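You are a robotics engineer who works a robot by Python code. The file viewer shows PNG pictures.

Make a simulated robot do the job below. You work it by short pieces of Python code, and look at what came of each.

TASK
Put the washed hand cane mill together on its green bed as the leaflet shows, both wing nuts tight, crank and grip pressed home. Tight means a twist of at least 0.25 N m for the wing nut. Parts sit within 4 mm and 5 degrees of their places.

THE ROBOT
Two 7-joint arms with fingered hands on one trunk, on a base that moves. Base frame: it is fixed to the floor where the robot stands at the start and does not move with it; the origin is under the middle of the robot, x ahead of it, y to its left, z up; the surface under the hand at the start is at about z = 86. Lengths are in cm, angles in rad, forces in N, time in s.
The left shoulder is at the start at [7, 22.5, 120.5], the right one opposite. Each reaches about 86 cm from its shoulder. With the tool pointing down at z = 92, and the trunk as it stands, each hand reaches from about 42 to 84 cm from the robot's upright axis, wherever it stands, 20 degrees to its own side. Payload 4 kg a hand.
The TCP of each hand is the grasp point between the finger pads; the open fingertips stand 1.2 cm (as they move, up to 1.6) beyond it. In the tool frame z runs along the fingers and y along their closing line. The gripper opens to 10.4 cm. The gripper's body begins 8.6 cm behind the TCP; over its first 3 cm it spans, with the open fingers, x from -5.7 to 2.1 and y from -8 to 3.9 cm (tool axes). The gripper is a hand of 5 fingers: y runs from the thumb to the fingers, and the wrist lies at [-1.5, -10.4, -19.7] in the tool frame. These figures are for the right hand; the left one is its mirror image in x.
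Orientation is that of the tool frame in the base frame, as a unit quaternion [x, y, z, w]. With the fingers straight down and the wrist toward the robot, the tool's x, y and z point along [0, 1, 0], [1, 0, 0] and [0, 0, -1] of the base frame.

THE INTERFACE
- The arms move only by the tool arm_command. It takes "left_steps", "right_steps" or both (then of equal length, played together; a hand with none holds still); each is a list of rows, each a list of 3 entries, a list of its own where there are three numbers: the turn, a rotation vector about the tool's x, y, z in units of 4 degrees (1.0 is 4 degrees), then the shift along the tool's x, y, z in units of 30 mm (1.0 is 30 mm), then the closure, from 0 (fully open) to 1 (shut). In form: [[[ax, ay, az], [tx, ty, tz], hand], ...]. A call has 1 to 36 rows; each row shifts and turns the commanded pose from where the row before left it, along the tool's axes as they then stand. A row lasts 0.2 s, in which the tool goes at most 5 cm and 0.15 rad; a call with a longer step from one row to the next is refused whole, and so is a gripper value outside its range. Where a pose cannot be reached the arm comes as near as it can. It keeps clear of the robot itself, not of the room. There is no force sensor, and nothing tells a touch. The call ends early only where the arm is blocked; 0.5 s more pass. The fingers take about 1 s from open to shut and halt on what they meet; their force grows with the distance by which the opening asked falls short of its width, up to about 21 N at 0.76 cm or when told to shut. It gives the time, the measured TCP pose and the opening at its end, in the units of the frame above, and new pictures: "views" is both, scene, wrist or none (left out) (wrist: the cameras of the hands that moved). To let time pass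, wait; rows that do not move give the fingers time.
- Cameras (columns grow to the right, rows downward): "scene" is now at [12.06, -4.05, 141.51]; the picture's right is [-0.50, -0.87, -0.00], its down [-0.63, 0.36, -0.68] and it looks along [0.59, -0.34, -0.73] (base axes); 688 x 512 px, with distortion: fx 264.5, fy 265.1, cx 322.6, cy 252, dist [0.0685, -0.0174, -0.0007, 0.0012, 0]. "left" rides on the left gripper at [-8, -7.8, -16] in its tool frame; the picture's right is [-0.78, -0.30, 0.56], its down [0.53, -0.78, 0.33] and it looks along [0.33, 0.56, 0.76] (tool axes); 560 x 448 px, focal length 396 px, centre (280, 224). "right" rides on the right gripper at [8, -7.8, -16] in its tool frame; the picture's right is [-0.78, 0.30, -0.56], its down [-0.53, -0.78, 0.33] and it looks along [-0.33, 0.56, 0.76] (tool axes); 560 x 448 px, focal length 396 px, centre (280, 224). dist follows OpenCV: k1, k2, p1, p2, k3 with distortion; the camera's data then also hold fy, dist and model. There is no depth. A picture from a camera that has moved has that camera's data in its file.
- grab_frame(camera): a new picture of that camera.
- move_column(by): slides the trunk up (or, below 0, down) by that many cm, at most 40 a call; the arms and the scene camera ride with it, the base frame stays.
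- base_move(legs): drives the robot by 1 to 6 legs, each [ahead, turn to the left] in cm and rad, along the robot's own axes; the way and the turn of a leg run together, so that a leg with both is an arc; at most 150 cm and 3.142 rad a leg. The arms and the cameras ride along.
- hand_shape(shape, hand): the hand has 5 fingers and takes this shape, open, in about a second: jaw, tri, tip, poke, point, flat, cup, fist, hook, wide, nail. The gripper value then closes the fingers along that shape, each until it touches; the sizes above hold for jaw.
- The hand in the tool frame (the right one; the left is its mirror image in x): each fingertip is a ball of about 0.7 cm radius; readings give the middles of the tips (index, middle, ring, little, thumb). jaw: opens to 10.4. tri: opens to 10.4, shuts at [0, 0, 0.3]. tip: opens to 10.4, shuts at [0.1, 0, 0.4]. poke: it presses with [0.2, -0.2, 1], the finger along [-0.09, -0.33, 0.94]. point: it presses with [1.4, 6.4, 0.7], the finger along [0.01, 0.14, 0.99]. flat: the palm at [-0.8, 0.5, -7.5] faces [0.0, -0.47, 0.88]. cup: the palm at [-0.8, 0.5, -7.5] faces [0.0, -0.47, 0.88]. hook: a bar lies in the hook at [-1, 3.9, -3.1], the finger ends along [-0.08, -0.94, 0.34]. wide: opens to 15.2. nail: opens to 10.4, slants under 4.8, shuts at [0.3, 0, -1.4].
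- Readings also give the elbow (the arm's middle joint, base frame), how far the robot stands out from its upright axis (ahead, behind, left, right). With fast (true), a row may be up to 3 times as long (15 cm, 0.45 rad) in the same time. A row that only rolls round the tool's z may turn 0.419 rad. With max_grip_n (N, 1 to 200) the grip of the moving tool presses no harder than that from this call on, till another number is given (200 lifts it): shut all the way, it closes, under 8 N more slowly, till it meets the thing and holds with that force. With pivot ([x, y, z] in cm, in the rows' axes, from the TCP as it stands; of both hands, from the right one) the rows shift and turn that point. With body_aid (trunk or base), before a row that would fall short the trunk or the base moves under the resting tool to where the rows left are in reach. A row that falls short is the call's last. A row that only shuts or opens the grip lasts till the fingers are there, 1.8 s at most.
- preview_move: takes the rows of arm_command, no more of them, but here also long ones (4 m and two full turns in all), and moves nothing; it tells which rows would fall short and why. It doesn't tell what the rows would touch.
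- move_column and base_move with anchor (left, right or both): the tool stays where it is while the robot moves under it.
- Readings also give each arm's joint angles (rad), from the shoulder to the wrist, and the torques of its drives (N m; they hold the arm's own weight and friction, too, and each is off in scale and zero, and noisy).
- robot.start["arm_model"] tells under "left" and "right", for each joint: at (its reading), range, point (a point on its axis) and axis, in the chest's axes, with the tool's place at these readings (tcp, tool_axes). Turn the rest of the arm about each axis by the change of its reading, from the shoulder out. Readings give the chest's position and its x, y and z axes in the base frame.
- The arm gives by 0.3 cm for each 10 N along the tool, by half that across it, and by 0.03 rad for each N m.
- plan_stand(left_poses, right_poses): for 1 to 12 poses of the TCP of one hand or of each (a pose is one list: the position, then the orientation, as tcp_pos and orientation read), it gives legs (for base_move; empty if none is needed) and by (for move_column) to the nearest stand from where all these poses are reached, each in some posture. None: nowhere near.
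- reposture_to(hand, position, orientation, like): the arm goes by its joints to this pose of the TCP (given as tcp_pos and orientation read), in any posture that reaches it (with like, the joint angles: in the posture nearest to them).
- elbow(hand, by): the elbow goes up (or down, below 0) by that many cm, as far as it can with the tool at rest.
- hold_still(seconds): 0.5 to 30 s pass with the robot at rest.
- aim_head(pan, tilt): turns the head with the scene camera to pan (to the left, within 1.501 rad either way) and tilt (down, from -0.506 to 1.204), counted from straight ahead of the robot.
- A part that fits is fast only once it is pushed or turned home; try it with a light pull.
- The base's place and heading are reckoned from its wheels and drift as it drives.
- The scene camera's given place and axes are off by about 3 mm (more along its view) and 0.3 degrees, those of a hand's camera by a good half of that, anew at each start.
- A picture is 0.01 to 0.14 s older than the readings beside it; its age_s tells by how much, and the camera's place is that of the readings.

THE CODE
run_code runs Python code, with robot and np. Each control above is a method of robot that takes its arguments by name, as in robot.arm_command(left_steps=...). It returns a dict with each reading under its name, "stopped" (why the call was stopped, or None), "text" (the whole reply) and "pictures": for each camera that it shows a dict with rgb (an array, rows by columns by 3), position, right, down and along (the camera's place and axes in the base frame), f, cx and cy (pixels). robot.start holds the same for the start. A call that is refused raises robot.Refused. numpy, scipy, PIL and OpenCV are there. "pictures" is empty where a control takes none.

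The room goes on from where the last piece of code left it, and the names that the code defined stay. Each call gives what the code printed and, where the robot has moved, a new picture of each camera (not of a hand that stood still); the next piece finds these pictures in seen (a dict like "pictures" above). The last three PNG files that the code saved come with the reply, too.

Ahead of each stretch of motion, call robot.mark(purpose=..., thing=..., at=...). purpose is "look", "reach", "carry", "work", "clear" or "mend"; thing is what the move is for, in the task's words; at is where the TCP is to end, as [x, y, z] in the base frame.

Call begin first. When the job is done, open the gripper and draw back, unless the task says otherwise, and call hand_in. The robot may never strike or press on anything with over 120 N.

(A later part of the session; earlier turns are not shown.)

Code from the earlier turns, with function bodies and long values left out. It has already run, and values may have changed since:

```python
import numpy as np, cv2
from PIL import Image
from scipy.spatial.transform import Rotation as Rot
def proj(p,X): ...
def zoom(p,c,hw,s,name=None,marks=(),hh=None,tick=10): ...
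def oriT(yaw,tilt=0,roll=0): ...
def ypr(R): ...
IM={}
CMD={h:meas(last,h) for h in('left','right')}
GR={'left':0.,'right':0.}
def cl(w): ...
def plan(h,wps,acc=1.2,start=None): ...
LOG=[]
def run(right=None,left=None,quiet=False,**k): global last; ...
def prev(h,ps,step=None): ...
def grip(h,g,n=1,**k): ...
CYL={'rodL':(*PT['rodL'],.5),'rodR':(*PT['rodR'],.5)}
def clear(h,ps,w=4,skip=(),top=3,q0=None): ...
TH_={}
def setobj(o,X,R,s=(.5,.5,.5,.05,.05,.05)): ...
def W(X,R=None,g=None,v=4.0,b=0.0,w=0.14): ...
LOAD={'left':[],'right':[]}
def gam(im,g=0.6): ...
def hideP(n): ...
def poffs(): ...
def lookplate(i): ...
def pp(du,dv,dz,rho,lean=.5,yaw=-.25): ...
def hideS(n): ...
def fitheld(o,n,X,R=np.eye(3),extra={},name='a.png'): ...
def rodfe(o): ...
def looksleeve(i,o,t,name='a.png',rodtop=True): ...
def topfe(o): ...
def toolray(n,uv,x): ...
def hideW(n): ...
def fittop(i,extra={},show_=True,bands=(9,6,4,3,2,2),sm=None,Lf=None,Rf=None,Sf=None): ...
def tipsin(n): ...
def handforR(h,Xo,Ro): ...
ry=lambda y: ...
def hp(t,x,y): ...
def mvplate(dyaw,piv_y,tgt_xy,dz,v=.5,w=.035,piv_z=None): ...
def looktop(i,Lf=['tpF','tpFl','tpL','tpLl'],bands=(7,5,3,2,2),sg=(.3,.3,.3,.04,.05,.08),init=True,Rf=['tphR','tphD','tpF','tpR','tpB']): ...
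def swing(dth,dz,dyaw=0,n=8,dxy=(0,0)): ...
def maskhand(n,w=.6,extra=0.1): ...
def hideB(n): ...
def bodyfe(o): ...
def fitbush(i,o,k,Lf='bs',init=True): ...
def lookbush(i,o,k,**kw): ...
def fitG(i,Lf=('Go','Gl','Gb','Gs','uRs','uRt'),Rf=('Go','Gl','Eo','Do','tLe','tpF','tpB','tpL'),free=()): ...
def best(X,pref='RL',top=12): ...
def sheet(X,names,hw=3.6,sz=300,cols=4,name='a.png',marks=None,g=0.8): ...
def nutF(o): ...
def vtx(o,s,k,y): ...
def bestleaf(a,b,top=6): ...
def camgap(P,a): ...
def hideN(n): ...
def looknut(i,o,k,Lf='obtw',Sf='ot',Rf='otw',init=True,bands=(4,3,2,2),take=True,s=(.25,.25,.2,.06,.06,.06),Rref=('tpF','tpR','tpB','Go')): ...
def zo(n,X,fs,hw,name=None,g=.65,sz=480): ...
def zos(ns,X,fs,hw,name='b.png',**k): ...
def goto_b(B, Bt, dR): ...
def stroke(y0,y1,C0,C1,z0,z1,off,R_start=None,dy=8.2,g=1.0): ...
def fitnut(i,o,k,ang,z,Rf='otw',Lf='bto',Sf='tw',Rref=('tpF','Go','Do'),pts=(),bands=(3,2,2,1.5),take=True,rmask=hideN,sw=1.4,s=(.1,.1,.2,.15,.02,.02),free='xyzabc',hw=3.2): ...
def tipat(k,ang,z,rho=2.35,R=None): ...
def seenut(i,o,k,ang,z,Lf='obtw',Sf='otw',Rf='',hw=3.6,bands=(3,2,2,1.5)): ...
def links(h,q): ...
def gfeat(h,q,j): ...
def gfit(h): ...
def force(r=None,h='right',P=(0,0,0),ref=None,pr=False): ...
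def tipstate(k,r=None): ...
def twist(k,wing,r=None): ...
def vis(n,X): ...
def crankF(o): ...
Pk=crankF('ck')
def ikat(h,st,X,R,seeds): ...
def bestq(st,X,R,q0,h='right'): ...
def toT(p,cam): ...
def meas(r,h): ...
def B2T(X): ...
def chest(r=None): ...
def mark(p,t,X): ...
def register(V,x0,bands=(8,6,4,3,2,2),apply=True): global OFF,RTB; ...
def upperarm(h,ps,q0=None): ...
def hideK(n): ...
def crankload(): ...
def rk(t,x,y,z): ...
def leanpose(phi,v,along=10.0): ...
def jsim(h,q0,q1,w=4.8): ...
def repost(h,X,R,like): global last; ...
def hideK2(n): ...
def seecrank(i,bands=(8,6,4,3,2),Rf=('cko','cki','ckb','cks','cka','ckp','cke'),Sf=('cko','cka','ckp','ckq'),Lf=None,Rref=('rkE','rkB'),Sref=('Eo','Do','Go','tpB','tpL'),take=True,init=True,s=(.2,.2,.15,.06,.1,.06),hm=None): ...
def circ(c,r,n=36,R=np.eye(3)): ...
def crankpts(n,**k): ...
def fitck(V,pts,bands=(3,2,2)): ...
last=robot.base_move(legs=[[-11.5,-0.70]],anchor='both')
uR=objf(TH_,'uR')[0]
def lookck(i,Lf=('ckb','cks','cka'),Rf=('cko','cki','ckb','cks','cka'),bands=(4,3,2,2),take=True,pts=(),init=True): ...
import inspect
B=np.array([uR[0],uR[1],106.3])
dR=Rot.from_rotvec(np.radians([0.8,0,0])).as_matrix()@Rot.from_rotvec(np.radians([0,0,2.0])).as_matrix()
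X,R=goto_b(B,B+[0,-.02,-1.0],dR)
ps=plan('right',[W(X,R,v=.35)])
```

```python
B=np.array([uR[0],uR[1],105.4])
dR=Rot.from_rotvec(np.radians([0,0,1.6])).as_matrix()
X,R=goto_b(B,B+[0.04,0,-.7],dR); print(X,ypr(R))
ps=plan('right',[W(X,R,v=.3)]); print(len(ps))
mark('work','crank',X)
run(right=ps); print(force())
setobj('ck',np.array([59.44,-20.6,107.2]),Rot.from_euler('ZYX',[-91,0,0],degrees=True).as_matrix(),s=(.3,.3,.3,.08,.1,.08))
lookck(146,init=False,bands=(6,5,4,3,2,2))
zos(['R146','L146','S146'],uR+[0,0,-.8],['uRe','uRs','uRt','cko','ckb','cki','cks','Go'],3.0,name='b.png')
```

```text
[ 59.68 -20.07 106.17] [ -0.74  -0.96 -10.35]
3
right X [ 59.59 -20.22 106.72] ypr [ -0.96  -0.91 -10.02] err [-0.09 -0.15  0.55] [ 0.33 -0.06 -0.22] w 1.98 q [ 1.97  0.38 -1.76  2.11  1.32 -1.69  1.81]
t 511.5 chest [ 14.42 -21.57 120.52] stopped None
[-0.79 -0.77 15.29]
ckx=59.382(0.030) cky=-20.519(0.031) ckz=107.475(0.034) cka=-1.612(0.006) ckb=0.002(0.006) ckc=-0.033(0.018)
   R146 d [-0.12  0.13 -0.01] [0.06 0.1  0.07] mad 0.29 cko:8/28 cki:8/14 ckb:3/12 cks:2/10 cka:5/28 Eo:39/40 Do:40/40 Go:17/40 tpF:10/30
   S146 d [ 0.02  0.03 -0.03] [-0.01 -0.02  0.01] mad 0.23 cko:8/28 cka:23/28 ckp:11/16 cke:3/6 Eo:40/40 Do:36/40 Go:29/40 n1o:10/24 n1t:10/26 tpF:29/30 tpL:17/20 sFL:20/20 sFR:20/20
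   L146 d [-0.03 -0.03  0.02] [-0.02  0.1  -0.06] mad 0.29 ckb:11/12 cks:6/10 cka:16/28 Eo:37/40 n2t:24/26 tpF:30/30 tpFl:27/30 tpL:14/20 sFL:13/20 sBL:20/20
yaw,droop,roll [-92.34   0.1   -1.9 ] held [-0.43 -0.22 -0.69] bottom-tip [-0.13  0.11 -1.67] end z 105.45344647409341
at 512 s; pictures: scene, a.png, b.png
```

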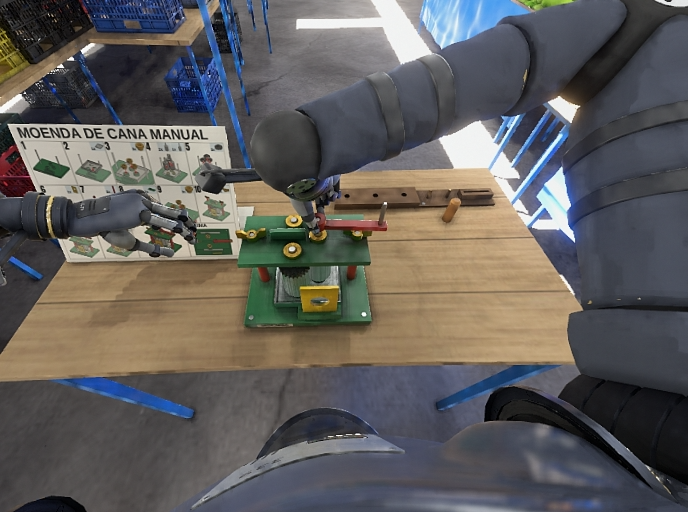

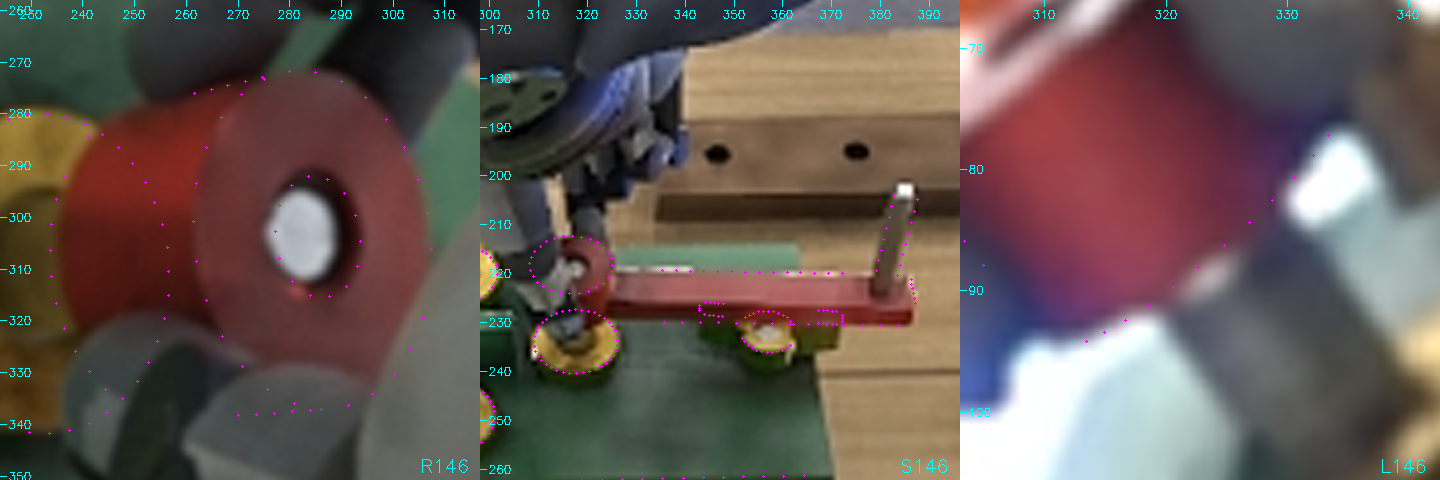

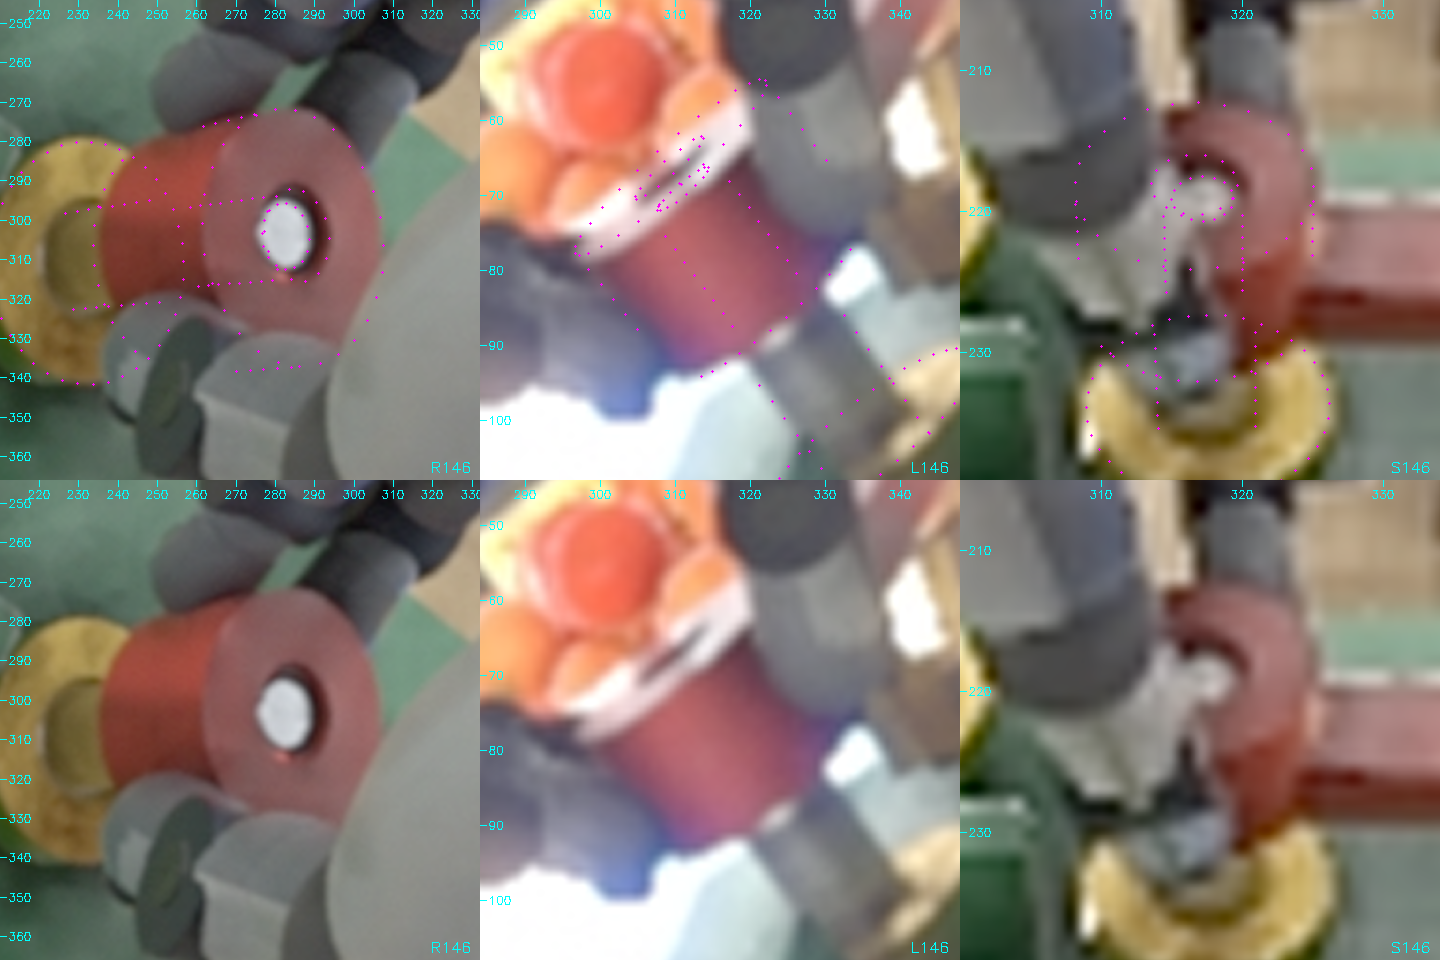

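```python
X,R=CMD['right']; B=np.array([uR[0],uR[1],105.4])
dR=Rot.from_rotvec(np.radians([0,0,1.5])).as_matrix()
X,R=goto_b(B,B+[0.03,0,-.65],dR)
ps=plan('right',[W(X,R,v=.3)]); print(len(ps))
mark('work','crank',X)
run(right=ps); print(force())
setobj('ck',np.array([59.44,-20.6,107.2]),Rot.from_euler('ZYX',[-91,0,0],degrees=True).as_matrix(),s=(.3,.3,.3,.08,.1,.08))
lookck(147,init=False,bands=(6,5,4,3,2,2))
zos(['R147','L147','S147'],uR+[0,0,-.8],['uRe','uRs','uRt','cko','ckb','cki','cks','Go'],3.0,name='b.png')
```

```text
3
right X [ 59.66 -20.11 106.5 ] ypr [  0.42  -0.52 -10.06] err [-0.04 -0.05  0.98] [ 0.29 -0.44 -0.34] w 2.07 q [ 1.97  0.39 -1.76  2.12  1.3  -1.68  1.8 ]
t 512.5 chest [ 14.4  -21.58 120.51] stopped None
[-0.49 -1.48 22.73]
ckx=59.381(0.029) cky=-20.521(0.030) ckz=107.459(0.034) cka=-1.609(0.006) ckb=0.002(0.006) ckc=-0.028(0.017)
   R147 d [0.04 0.05 0.05] [ 0.02 -0.03  0.04] mad 0.30 cko:9/28 cki:8/14 ckb:2/12 cks:3/10 cka:5/28 Eo:40/40 Do:40/40 Go:17/40 tpF:5/30
   S147 d [ 0.03  0.02 -0.04] [-0.02 -0.03  0.  ] mad 0.23 cko:10/28 cka:23/28 ckp:10/16 cke:3/6 Eo:40/40 Do:37/40 Go:29/40 n1o:13/24 n1t:13/26 tpF:29/30 tpL:18/20 sFL:20/20 sFR:20/20
   L147 d [-0.03 -0.03  0.02] [-0.02  0.09 -0.07] mad 0.28 ckb:10/12 cks:4/10 cka:15/28 Eo:36/40 n2t:25/26 tpF:29/30 tpFl:27/30 tpL:14/20 sFL:10/20 sBL:20/20
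yaw,droop,roll [-92.16   0.13  -1.61] held [-0.57 -0.29 -0.87] bottom-tip [-0.12  0.11 -1.69] end z 105.43128644364448
at 513 s; pictures: scene, a.png, b.png
```

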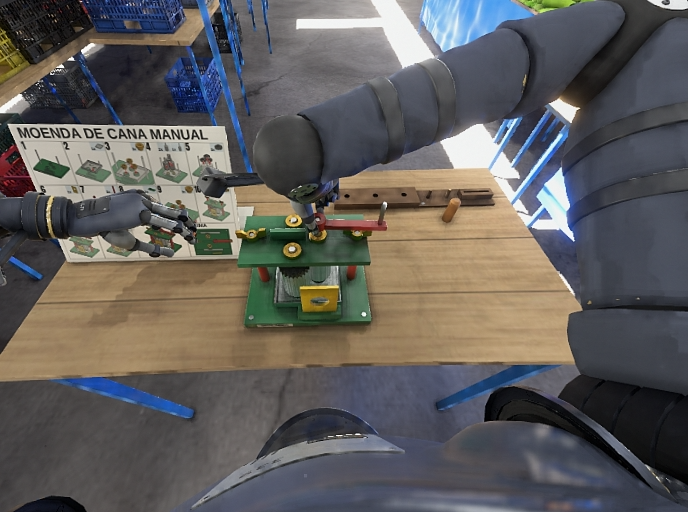

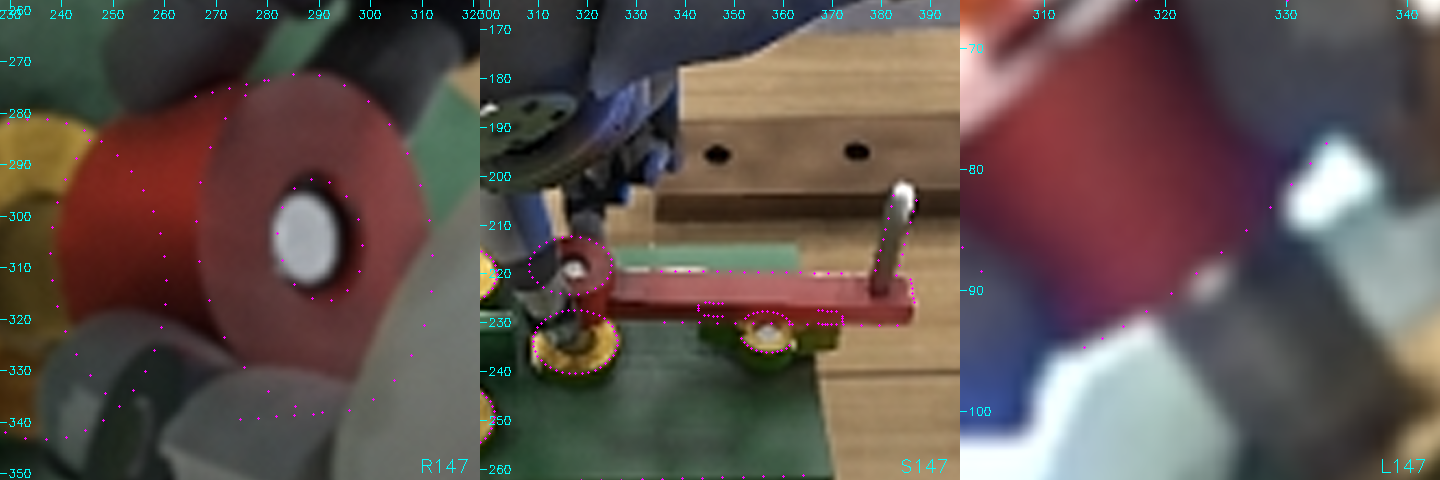

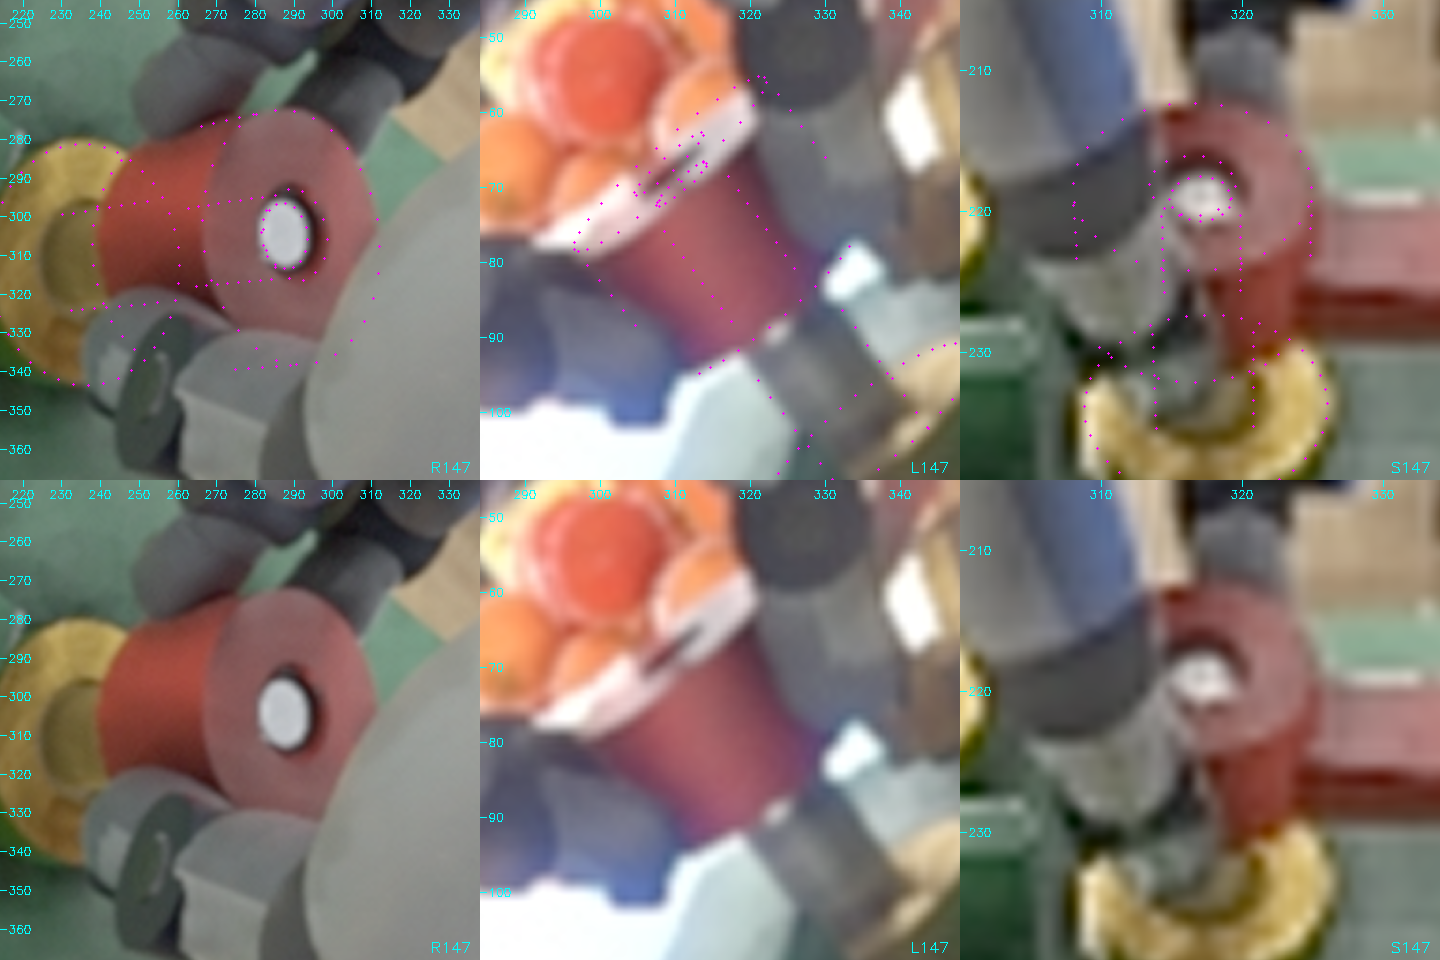

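```python
print({k:round(v,3) for k,v in TH_.items() if k.startswith('uR') or k.startswith('R')})
def ring(c,r,n=24): a=np.linspace(0,2*np.pi,n,endpoint=False); return np.array(c)+np.c_[r*np.cos(a),r*np.sin(a),0*a]
def zz(n,X,hw,marks=(),sz=520,g=.8):
    p=IM[n]; z=(X-p['position'])@p['along']; h=max(6,int(round(hw*p['f']/z))); c=proj(p,X[None])[0]
    im=zoom(gam(p['rgb'],g),c,h,sz/2/h,marks=[proj(p,m) for m in marks]); im=cv2.resize(im,(sz,sz)); cv2.putText(im,n,(sz-50,sz-8),0,.5,(0,255,255),1); return im
X=np.array([uR[0],uR[1],105.6])
M=[ring([uR[0],uR[1],105.0],.73),ring([uR[0],uR[1],107.15],.38)]
ns=['L142','L144','L147','R142','R143','S142']
Image.fromarray(np.vstack([np.hstack([zz(n,X,2.2,M) for n in ns[:3]]),np.hstack([zz(n,X,2.2,M) for n in ns[3:]])])).save('a.png')
for n in ns: d=X-IM[n]['position']; print(n,IM[n]['position'],np.degrees(np.arcsin(-d[2]/np.linalg.norm(d))))
print(best(X))
```

```text
{'Rr': 2.768, 'Rh': 7.928, 'Rs': 0.663, 'Rl': 5.17, 'RL': 8.85, 'Rb': 1.92, 'uRx': 59.446, 'uRy': -20.621, 'uRz': 107.149, 'uRa': 0.0, 'uRb': 0.0, 'uRc': 0.0}
L142 [ 44.21  15.   114.47] 12.898440995542115
L144 [ 44.2   15.03 114.46] 12.869507019006292
L147 [ 44.03  14.93 114.47] 12.898561190570158
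R142 [ 52.55 -11.14 124.45] 58.11769785657461
R143 [ 52.22  -9.88 123.21] 53.67259797036827
S142 [ 26.42 -20.75 141.19] 47.14238248679056
[(np.float64(5.1), 'L23', [59, 207], 22, 49), (np.float64(13.2), 'R112', [135, 393], 74, -123), (np.float64(13.9), 'R99', [174, 367], 71, 23), (np.float64(14.4), 'L55', [320, 173], 52, -32), (np.float64(15.0), 'R98', [165, 364], 72, 24), (np.float64(15.5), 'R72', [305, 84], 34, 35), (np.float64(15.8), 'L49', [215, 274], 44, -41), (np.float64(15.9), 'R97', [155, 369], 74, 23), (np.float64(16.4), 'R111', [160, 181], 58, 5), (np.float64(16.8), 'R43', [317, 281], 44, 44), (np.float64(17.5), 'R105', [291, 291], 52, -33), (np.float64(17.6), 'R90', [193, 257], 60, -163)]
at 513 s; pictures: a.png
```

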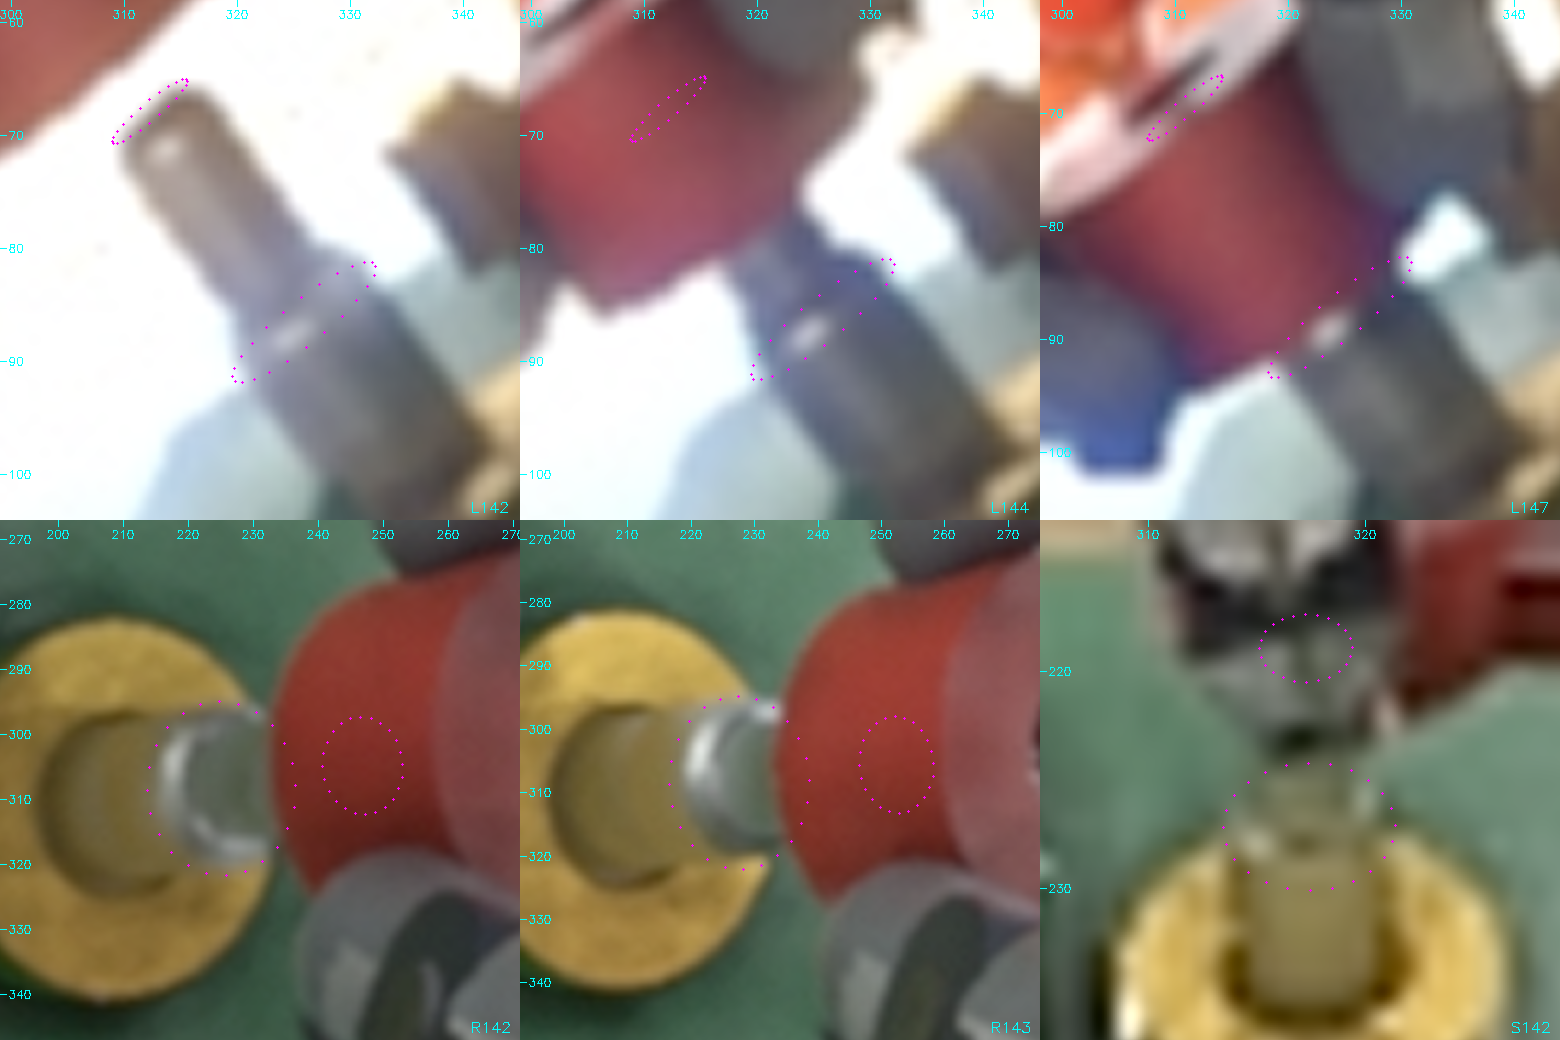

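```python
print([k for k in last.keys()])
print(last['text'])
seenw=[]
for i,r in enumerate(LOG):
    for h in ('right','left'):
        k=[a for a in r if a.startswith(h) and 'tip' in a]
        o=[a for a in r if a.startswith(h) and 'open' in a]
        if k and o and r[o[0]]<1.3: seenw.append((i,h,r[o[0]],r[k[0]]))
for s in seenw[-25:]: print(s)
```

```text
['stopped', 'text', 'clock', 'left_tcp_pos', 'left_orientation', 'left_grip_width', 'left_shape', 'left_fingertips', 'left_joint angles', 'left_joint torques', 'left_elbow', 'right_tcp_pos', 'right_orientation', 'right_grip_width', 'right_shape', 'right_fingertips', 'right_joint angles', 'right_joint torques', 'right_elbow', "right joints allow a turn about the tool's z of", 'trunk travel left (down, up)', 'robot x, y, heading', 'stands out', 'chest position', 'chest axes', 'head pan, tilt', 'pictures']
clock: 512.5
left_tcp_pos: [53.53, -19.96, 104.13]
left_orientation: [0.969, -0.038, -0.01, 0.244]
left_grip_width: 3.55
left_shape: tri
left_fingertips: [[-0.87, 2.69, 0.37], [0.79, 2.71, 0.4], [2.42, -0.72, -5.65], [3.59, -0.71, -6.24], [-0.05, -2.68, 0.31]]
left_joint angles: [0.925, 1.215, -0.918, 1.911, 2.309, -0.932, -1.063]
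left_joint torques: [7.04, 4.63, 9.49, 2.76, 0.55, 0.75, 0.1]
left_elbow: [35.36, 20.22, 113.47]
right_tcp_pos: [46.19, -43.32, 106.5]
right_orientation: [0.835, 0.543, -0.076, 0.044]
right_grip_width: 2.07
right_shape: tri
right_fingertips: [[0.88, 1.29, 0.31], [-1.02, 1.71, 0.17], [-2.56, -0.43, -6.61], [-3.67, -0.53, -7.14], [0.05, -1.86, 0.23]]
right_joint angles: [1.967, 0.386, -1.763, 2.119, 1.299, -1.681, 1.803]
right_joint torques: [6.55, -1.25, 0.95, -0.11, 0.96, 0.71, -0.06]
right_elbow: [31.21, -66.81, 132.19]
right joints allow a turn about the tool's z of: [1.92, -4.363]
trunk travel left (down, up): [-70.0, 24.0]
robot x, y, heading: [4.53, -25.91, -0.249]
stands out: [51.8, 27.0, 60.4, 39.4]
chest position: [4.36, -25.96, 120.51]
chest axes: [[0.9682, -0.2503, 0.0016], [0.2503, 0.9682, -0.0002], [-0.0015, 0.0006, 1.0]]
head pan, tilt: [-0.192, 0.918]
at 513 s; pictures: none, as the robot has not moved
```

```python
seenw=[]
for i,r in enumerate(LOG):
    for h in ('right','left'):
        if r.get(h+'_grip_width',9)<1.3 : seenw.append((i,h,r.get(h+'_shape'),r[h+'_grip_width'],r[h+'_fingertips']))
ls=None
for s in seenw:
    if (s[1],s[2],round(s[3],1))!=ls: print(s)
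    ls=(s[1],s[2],round(s[3],1))
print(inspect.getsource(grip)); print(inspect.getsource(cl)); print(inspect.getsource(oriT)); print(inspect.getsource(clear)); print(CYL); print(GR)
```

```text
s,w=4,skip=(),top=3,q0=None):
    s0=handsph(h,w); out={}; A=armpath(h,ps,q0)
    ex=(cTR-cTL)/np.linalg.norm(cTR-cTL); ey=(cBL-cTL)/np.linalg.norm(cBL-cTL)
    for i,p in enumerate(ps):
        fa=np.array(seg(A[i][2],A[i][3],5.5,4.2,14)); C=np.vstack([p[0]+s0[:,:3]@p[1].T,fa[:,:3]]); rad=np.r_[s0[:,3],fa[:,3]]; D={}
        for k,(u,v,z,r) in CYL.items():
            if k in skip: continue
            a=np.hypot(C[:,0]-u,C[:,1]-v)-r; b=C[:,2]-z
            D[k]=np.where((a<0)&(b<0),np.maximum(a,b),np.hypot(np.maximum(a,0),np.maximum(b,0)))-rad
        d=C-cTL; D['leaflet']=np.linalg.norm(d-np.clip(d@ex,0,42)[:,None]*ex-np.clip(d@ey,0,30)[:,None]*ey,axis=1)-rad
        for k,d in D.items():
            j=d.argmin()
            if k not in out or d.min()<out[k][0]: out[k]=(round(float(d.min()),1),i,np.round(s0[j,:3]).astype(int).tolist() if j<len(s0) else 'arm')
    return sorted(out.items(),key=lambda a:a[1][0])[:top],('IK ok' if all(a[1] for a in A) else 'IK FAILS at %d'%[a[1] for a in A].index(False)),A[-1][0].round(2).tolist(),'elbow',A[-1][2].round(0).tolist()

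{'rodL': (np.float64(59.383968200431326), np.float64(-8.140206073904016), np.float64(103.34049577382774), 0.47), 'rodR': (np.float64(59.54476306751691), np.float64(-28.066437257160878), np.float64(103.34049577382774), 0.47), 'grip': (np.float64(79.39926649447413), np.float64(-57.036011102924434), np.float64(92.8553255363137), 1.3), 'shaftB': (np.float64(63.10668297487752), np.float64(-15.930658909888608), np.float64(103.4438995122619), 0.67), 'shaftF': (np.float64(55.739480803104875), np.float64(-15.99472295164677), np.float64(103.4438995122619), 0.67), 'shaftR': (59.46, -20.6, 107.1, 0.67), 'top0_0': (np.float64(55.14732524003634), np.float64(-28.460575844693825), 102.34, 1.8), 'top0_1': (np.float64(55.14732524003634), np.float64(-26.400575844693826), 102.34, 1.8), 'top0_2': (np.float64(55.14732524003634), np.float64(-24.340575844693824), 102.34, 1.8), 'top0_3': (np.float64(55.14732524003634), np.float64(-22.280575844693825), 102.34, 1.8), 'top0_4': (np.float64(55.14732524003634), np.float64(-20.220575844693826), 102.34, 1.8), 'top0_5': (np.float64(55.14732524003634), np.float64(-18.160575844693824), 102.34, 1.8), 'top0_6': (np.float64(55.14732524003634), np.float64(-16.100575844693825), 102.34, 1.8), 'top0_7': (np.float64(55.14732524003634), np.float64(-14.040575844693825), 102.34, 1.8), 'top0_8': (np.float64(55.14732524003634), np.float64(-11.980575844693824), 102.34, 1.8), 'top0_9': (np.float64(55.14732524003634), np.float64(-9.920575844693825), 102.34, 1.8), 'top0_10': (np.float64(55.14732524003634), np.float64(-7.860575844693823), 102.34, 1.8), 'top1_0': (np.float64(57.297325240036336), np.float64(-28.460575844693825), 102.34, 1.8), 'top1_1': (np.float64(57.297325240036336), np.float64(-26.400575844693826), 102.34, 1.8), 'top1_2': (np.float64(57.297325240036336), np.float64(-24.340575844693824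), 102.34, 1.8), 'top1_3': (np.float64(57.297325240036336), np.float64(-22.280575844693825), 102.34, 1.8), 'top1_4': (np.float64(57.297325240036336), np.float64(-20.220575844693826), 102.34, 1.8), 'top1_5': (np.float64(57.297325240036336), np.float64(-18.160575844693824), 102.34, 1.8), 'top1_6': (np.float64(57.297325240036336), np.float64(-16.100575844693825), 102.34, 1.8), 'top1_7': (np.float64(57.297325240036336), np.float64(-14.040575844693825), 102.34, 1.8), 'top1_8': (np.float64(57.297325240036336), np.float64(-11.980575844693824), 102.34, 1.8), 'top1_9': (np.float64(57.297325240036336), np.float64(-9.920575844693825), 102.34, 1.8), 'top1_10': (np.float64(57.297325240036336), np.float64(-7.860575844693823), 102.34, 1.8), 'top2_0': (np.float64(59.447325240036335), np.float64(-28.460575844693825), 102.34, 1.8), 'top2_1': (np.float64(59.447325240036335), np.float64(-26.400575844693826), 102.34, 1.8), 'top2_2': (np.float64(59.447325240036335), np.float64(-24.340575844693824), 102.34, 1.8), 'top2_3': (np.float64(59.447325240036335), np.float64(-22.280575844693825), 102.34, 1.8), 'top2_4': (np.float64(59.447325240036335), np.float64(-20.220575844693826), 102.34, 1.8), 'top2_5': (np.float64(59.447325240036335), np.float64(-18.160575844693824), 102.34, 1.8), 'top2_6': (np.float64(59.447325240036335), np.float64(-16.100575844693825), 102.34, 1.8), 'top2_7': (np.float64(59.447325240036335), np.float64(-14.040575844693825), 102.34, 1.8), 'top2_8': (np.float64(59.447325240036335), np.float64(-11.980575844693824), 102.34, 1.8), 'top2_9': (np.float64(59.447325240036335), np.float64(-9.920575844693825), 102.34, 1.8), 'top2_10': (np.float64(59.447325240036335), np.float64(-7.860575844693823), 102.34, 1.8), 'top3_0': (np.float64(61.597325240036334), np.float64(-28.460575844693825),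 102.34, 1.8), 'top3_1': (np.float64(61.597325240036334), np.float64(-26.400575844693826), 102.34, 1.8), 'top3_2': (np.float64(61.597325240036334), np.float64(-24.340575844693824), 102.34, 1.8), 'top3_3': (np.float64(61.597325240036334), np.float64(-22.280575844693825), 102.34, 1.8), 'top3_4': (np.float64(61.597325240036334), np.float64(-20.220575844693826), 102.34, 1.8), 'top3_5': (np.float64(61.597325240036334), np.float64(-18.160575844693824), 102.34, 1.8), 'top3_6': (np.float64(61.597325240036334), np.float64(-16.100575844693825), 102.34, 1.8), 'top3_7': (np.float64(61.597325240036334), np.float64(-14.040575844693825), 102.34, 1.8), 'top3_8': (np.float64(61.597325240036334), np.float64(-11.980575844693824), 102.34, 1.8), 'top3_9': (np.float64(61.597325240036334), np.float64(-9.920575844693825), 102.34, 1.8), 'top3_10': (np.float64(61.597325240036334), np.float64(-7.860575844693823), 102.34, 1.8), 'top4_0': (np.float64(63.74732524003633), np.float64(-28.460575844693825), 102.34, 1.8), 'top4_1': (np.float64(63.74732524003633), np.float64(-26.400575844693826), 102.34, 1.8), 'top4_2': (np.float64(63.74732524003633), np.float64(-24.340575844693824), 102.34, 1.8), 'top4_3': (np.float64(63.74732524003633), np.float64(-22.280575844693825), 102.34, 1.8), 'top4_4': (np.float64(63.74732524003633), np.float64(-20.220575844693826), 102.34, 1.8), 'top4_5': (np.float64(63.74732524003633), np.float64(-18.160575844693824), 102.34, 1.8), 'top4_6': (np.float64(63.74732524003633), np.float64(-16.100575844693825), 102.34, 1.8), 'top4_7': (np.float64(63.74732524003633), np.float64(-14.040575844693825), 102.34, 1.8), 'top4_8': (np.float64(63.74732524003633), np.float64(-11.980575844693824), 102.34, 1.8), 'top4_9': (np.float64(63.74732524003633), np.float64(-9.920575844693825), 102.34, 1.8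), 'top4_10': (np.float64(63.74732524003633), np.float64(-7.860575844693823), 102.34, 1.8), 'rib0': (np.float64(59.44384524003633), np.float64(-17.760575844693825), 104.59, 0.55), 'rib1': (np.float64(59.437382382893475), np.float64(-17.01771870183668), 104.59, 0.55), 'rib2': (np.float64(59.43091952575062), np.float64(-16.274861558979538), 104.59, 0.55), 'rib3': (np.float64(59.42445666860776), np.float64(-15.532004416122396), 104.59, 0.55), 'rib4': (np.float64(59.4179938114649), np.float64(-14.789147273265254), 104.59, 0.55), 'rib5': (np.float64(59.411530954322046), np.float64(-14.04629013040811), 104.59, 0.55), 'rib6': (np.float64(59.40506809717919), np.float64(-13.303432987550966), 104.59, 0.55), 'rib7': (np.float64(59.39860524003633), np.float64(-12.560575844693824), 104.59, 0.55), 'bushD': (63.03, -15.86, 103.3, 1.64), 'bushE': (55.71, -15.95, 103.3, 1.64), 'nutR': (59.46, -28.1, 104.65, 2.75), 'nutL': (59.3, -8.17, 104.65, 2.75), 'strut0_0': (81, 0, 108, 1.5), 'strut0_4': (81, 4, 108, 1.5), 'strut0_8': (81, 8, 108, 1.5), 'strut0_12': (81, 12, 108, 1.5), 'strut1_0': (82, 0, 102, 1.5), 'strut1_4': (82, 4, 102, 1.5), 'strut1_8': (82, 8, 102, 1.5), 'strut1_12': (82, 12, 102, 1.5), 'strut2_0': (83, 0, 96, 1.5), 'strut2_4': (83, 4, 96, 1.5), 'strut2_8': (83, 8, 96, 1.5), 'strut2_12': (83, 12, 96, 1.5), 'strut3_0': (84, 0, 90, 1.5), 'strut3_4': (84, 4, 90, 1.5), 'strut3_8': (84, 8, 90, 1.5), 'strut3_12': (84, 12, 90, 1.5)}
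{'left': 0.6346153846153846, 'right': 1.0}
at 513 s; pictures: none, as the robot has not moved
```

```python
ls=None;n=0
for s in seenw:
    if (s[1],s[2],round(s[3]*2))!=ls and n<30: print(s); n+=1
    ls=(s[1],s[2],round(s[3]*2))
```

```text
(2, 'right', 'tri', 0.0, [[0.77, 0.48, 0.36], [-0.89, 0.56, 0.35], [-2.5, -0.63, -5.69], [-3.78, -0.81, -6.31], [0.03, -0.77, 0.3]])
(22, 'left', 'tri', 0.0, [[-0.76, 0.6, 0.45], [1.44, 0.39, 0.3], [2.47, -0.76, -5.97], [3.61, -0.78, -6.62], [-0.03, -0.62, 0.23]])
(23, 'right', 'tri', 0.01, [[0.58, 0.43, 0.39], [-1.11, 0.52, 0.36], [-2.49, -0.39, -6.56], [-3.69, -0.65, -6.99], [-0.23, -0.77, 0.21]])
(23, 'left', 'tri', 0.0, [[-1.36, 0.48, 0.47], [0.61, 0.38, 0.5], [2.51, -0.4, -6.6], [3.61, -0.65, -7.16], [-0.21, -0.59, 0.25]])
(24, 'right', 'tri', 0.01, [[1.1, 0.39, 0.44], [-0.88, 0.45, 0.35], [-2.49, -0.39, -6.56], [-3.69, -0.65, -6.99], [-0.09, -0.58, 0.17]])
(24, 'left', 'tri', 0.0, [[-0.95, 0.55, 0.51], [1.3, 0.42, 0.38], [2.51, -0.4, -6.6], [3.61, -0.65, -7.16], [-0.09, -0.63, 0.2]])
(25, 'right', 'tri', 0.01, [[1.04, 0.37, 0.43], [-0.89, 0.41, 0.4], [-2.49, -0.39, -6.56], [-3.69, -0.65, -6.99], [-0.05, -0.67, 0.17]])
(25, 'left', 'tri', 0.0, [[-1.12, 0.53, 0.37], [0.99, 0.3, 0.27], [2.51, -0.4, -6.6], [3.61, -0.65, -7.16], [-0.08, -0.65, 0.38]])
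(26, 'right', 'tri', 0.01, [[1.04, 0.37, 0.43], [-0.89, 0.41, 0.4], [-2.49, -0.39, -6.56], [-3.69, -0.65, -6.99], [0.03, -0.74, 0.19]])
(26, 'left', 'tri', 0.0, [[-1.12, 0.53, 0.37], [0.78, 0.4, 0.31], [2.51, -0.4, -6.6], [3.61, -0.65, -7.16], [-0.14, -0.71, 0.24]])
(59, 'right', 'tri', 0.59, [[0.86, 0.88, 0.45], [-0.94, 0.85, 0.44], [-2.5, -0.64, -5.99], [-3.63, -0.67, -6.57], [-0.03, -1.04, 0.17]])
(79, 'right', 'tri', 0.13, [[0.84, 0.64, 0.47], [-0.89, 0.68, 0.38], [-2.43, -0.68, -5.91], [-3.55, -0.82, -6.47], [0.0, -0.89, 0.3]])
(88, 'right', 'tri', 0.5, [[0.81, 0.82, 0.35], [-0.88, 0.74, 0.3], [-2.54, -0.4, -6.56], [-3.72, -0.65, -6.97], [-0.16, -1.16, 0.34]])
(95, 'right', 'tri', 1.29, [[0.87, 1.19, 0.32], [-0.88, 1.18, 0.36], [-2.47, -0.42, -6.57], [-3.72, -0.47, -7.07], [-0.01, -1.65, 0.3]])
(98, 'right', 'tri', 1.11, [[0.9, 1.22, 0.5], [-0.68, 1.44, 0.4], [-2.53, -0.72, -5.74], [-3.66, -0.83, -6.42], [0.0, -1.55, 0.31]])
(99, 'right', 'tri', 1.28, [[0.85, 1.08, 0.42], [-0.94, 1.23, 0.35], [-2.47, -0.48, -6.63], [-3.63, -0.67, -6.94], [0.0, -1.55, 0.31]])
(110, 'right', 'tri', 0.58, [[0.77, 0.93, 0.37], [-0.89, 0.95, 0.41], [-2.53, -0.7, -6.26], [-3.58, -0.82, -6.7], [-0.05, -0.92, 0.23]])
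(144, 'right', 'tri', 1.26, [[0.89, 1.16, 0.41], [-0.97, 1.4, 0.37], [-2.52, -0.79, -5.62], [-3.74, -0.8, -6.18], [0.05, -1.71, 0.32]])
(145, 'right', 'tri', 1.05, [[0.89, 1.16, 0.41], [-0.94, 1.36, 0.48], [-2.58, -0.64, -6.41], [-3.74, -0.6, -6.91], [0.13, -1.52, 0.26]])
(159, 'right', 'poke', 0.01, [[0.28, -0.21, 0.24], [-0.94, -0.33, -4.69], [-2.49, -0.63, -5.5], [-3.71, -0.92, -6.15], [0.62, -0.48, -4.11]])
(183, 'right', 'tri', 0.01, [[0.87, 0.23, 0.47], [-1.03, 0.08, 0.3], [-2.5, -0.46, -6.59], [-3.74, -0.64, -7.06], [-0.02, -0.23, 0.07]])
at 513 s; pictures: none, as the robot has not moved
```

```python
LOAD['right']=[]
X0,R0_=CMD['right']; Xm=meas(last,'right')[0]
g=cl(3.9); Rv=oriT(0,0,0)
X1=X0+[0,0,.95]
Xp=np.array([uR[0]-.08+.05,uR[1]+.02,109.55])
ps=[(X0+[0,0,.6],R0_,g),(X1,R0_,g)]
GRs=GR['right']; GR['right']=g
ps+=plan('right',[W(X1+[-.1,-.15,1.4],oriT(0,0,-6),v=1.2,b=.8),W(Xp,Rv,v=1.2)],start=(X1,R0_)); GR['right']=GRs
ps[-1]=(ps[-1][0],ps[-1][1],.8); ps+=[(Xp,Rv,1.0)]
for p in ps: print(p[0],ypr(p[1]),round(p[2],2))
prev('right',ps)
mark('reach','crank',Xp)
run(right=ps); print(last['right_fingertips'],force())
setobj('ck',np.array([59.44,-20.6,107.45]),Rot.from_euler('ZYX',[-92,0,0],degrees=True).as_matrix(),s=(.3,.3,.3,.08,.1,.08))
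lookck(148,init=False,bands=(4,3,2,2))
zos(['R148','L148','S148'],uR+[0,0,0],['uRe','uRs','uRt','cko','ckb','cki','cks','Go'],3.0,name='b.png')
```

```text
[ 59.7  -20.07 106.12] [  0.76  -0.96 -10.35] 0.62
[ 59.7  -20.07 106.47] [  0.76  -0.96 -10.35] 0.62
[ 59.63 -20.18 107.46] [ 0.23 -0.28 -7.29] 0.62
[ 59.52 -20.38 108.58] [ 0.   -0.   -3.45] 0.62
[ 59.42 -20.6  109.55] [ 0. -0.  0.] 0.8
[ 59.42 -20.6  109.55] [ 0. -0.  0.] 1.0
right 6 rows: ['every row is in reach']
right X [ 59.46 -20.71 109.47] ypr [ 0.31  0.25 -0.03] err [ 0.04 -0.11 -0.08] [-0.03 -0.25  0.31] w 0.02 q [ 2.    0.53 -1.69  2.21  1.3  -1.61  1.84]
t 515.4 chest [ 14.45 -21.58 120.54] stopped None
[[0.9, 0.31, 0.39], [-0.83, 0.33, 0.29], [-2.46, -0.68, -5.68], [-3.65, -0.77, -6.35], [-0.01, -0.42, 0.19]] [ 0.48 -0.47  1.58]
ckx=59.416(0.025) cky=-20.598(0.021) ckz=107.457(0.032) cka=-1.617(0.005) ckb=-0.002(0.006) ckc=-0.017(0.016)
   R148 d [-0.05  0.04  0.1 ] [0.01 0.02 0.05] mad 0.37 cko:13/28 cki:1/14 ckb:7/12 cks:3/10 cka:4/28 Eo:40/40 Do:39/40 Go:26/40 tpF:7/30
   S148 d [ 0.02  0.03 -0.01] [-0.02 -0.02 -0.  ] mad 0.23 cko:19/28 cka:24/28 ckp:1/16 cke:2/6 Eo:40/40 Do:36/40 Go:31/40 n1o:15/24 n1t:9/26 tpF:28/30 tpL:17/20 sFL:20/20 sFR:20/20
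   L148 d [-0.02  0.02  0.03] [ 0.05  0.09 -0.02] mad 0.25 ckb:11/12 cks:9/10 cka:19/28 Eo:40/40 n2t:24/26 tpF:30/30 tpFl:27/30 tpL:14/20 sFL:9/20 sBL:20/20
yaw,droop,roll [-92.68  -0.13  -0.95] held [ 0.11 -0.05  2.01] bottom-tip [-0.06  0.02 -1.69] end z 105.4867609063102
at 515 s; pictures: scene, right, a.png, b.png
```

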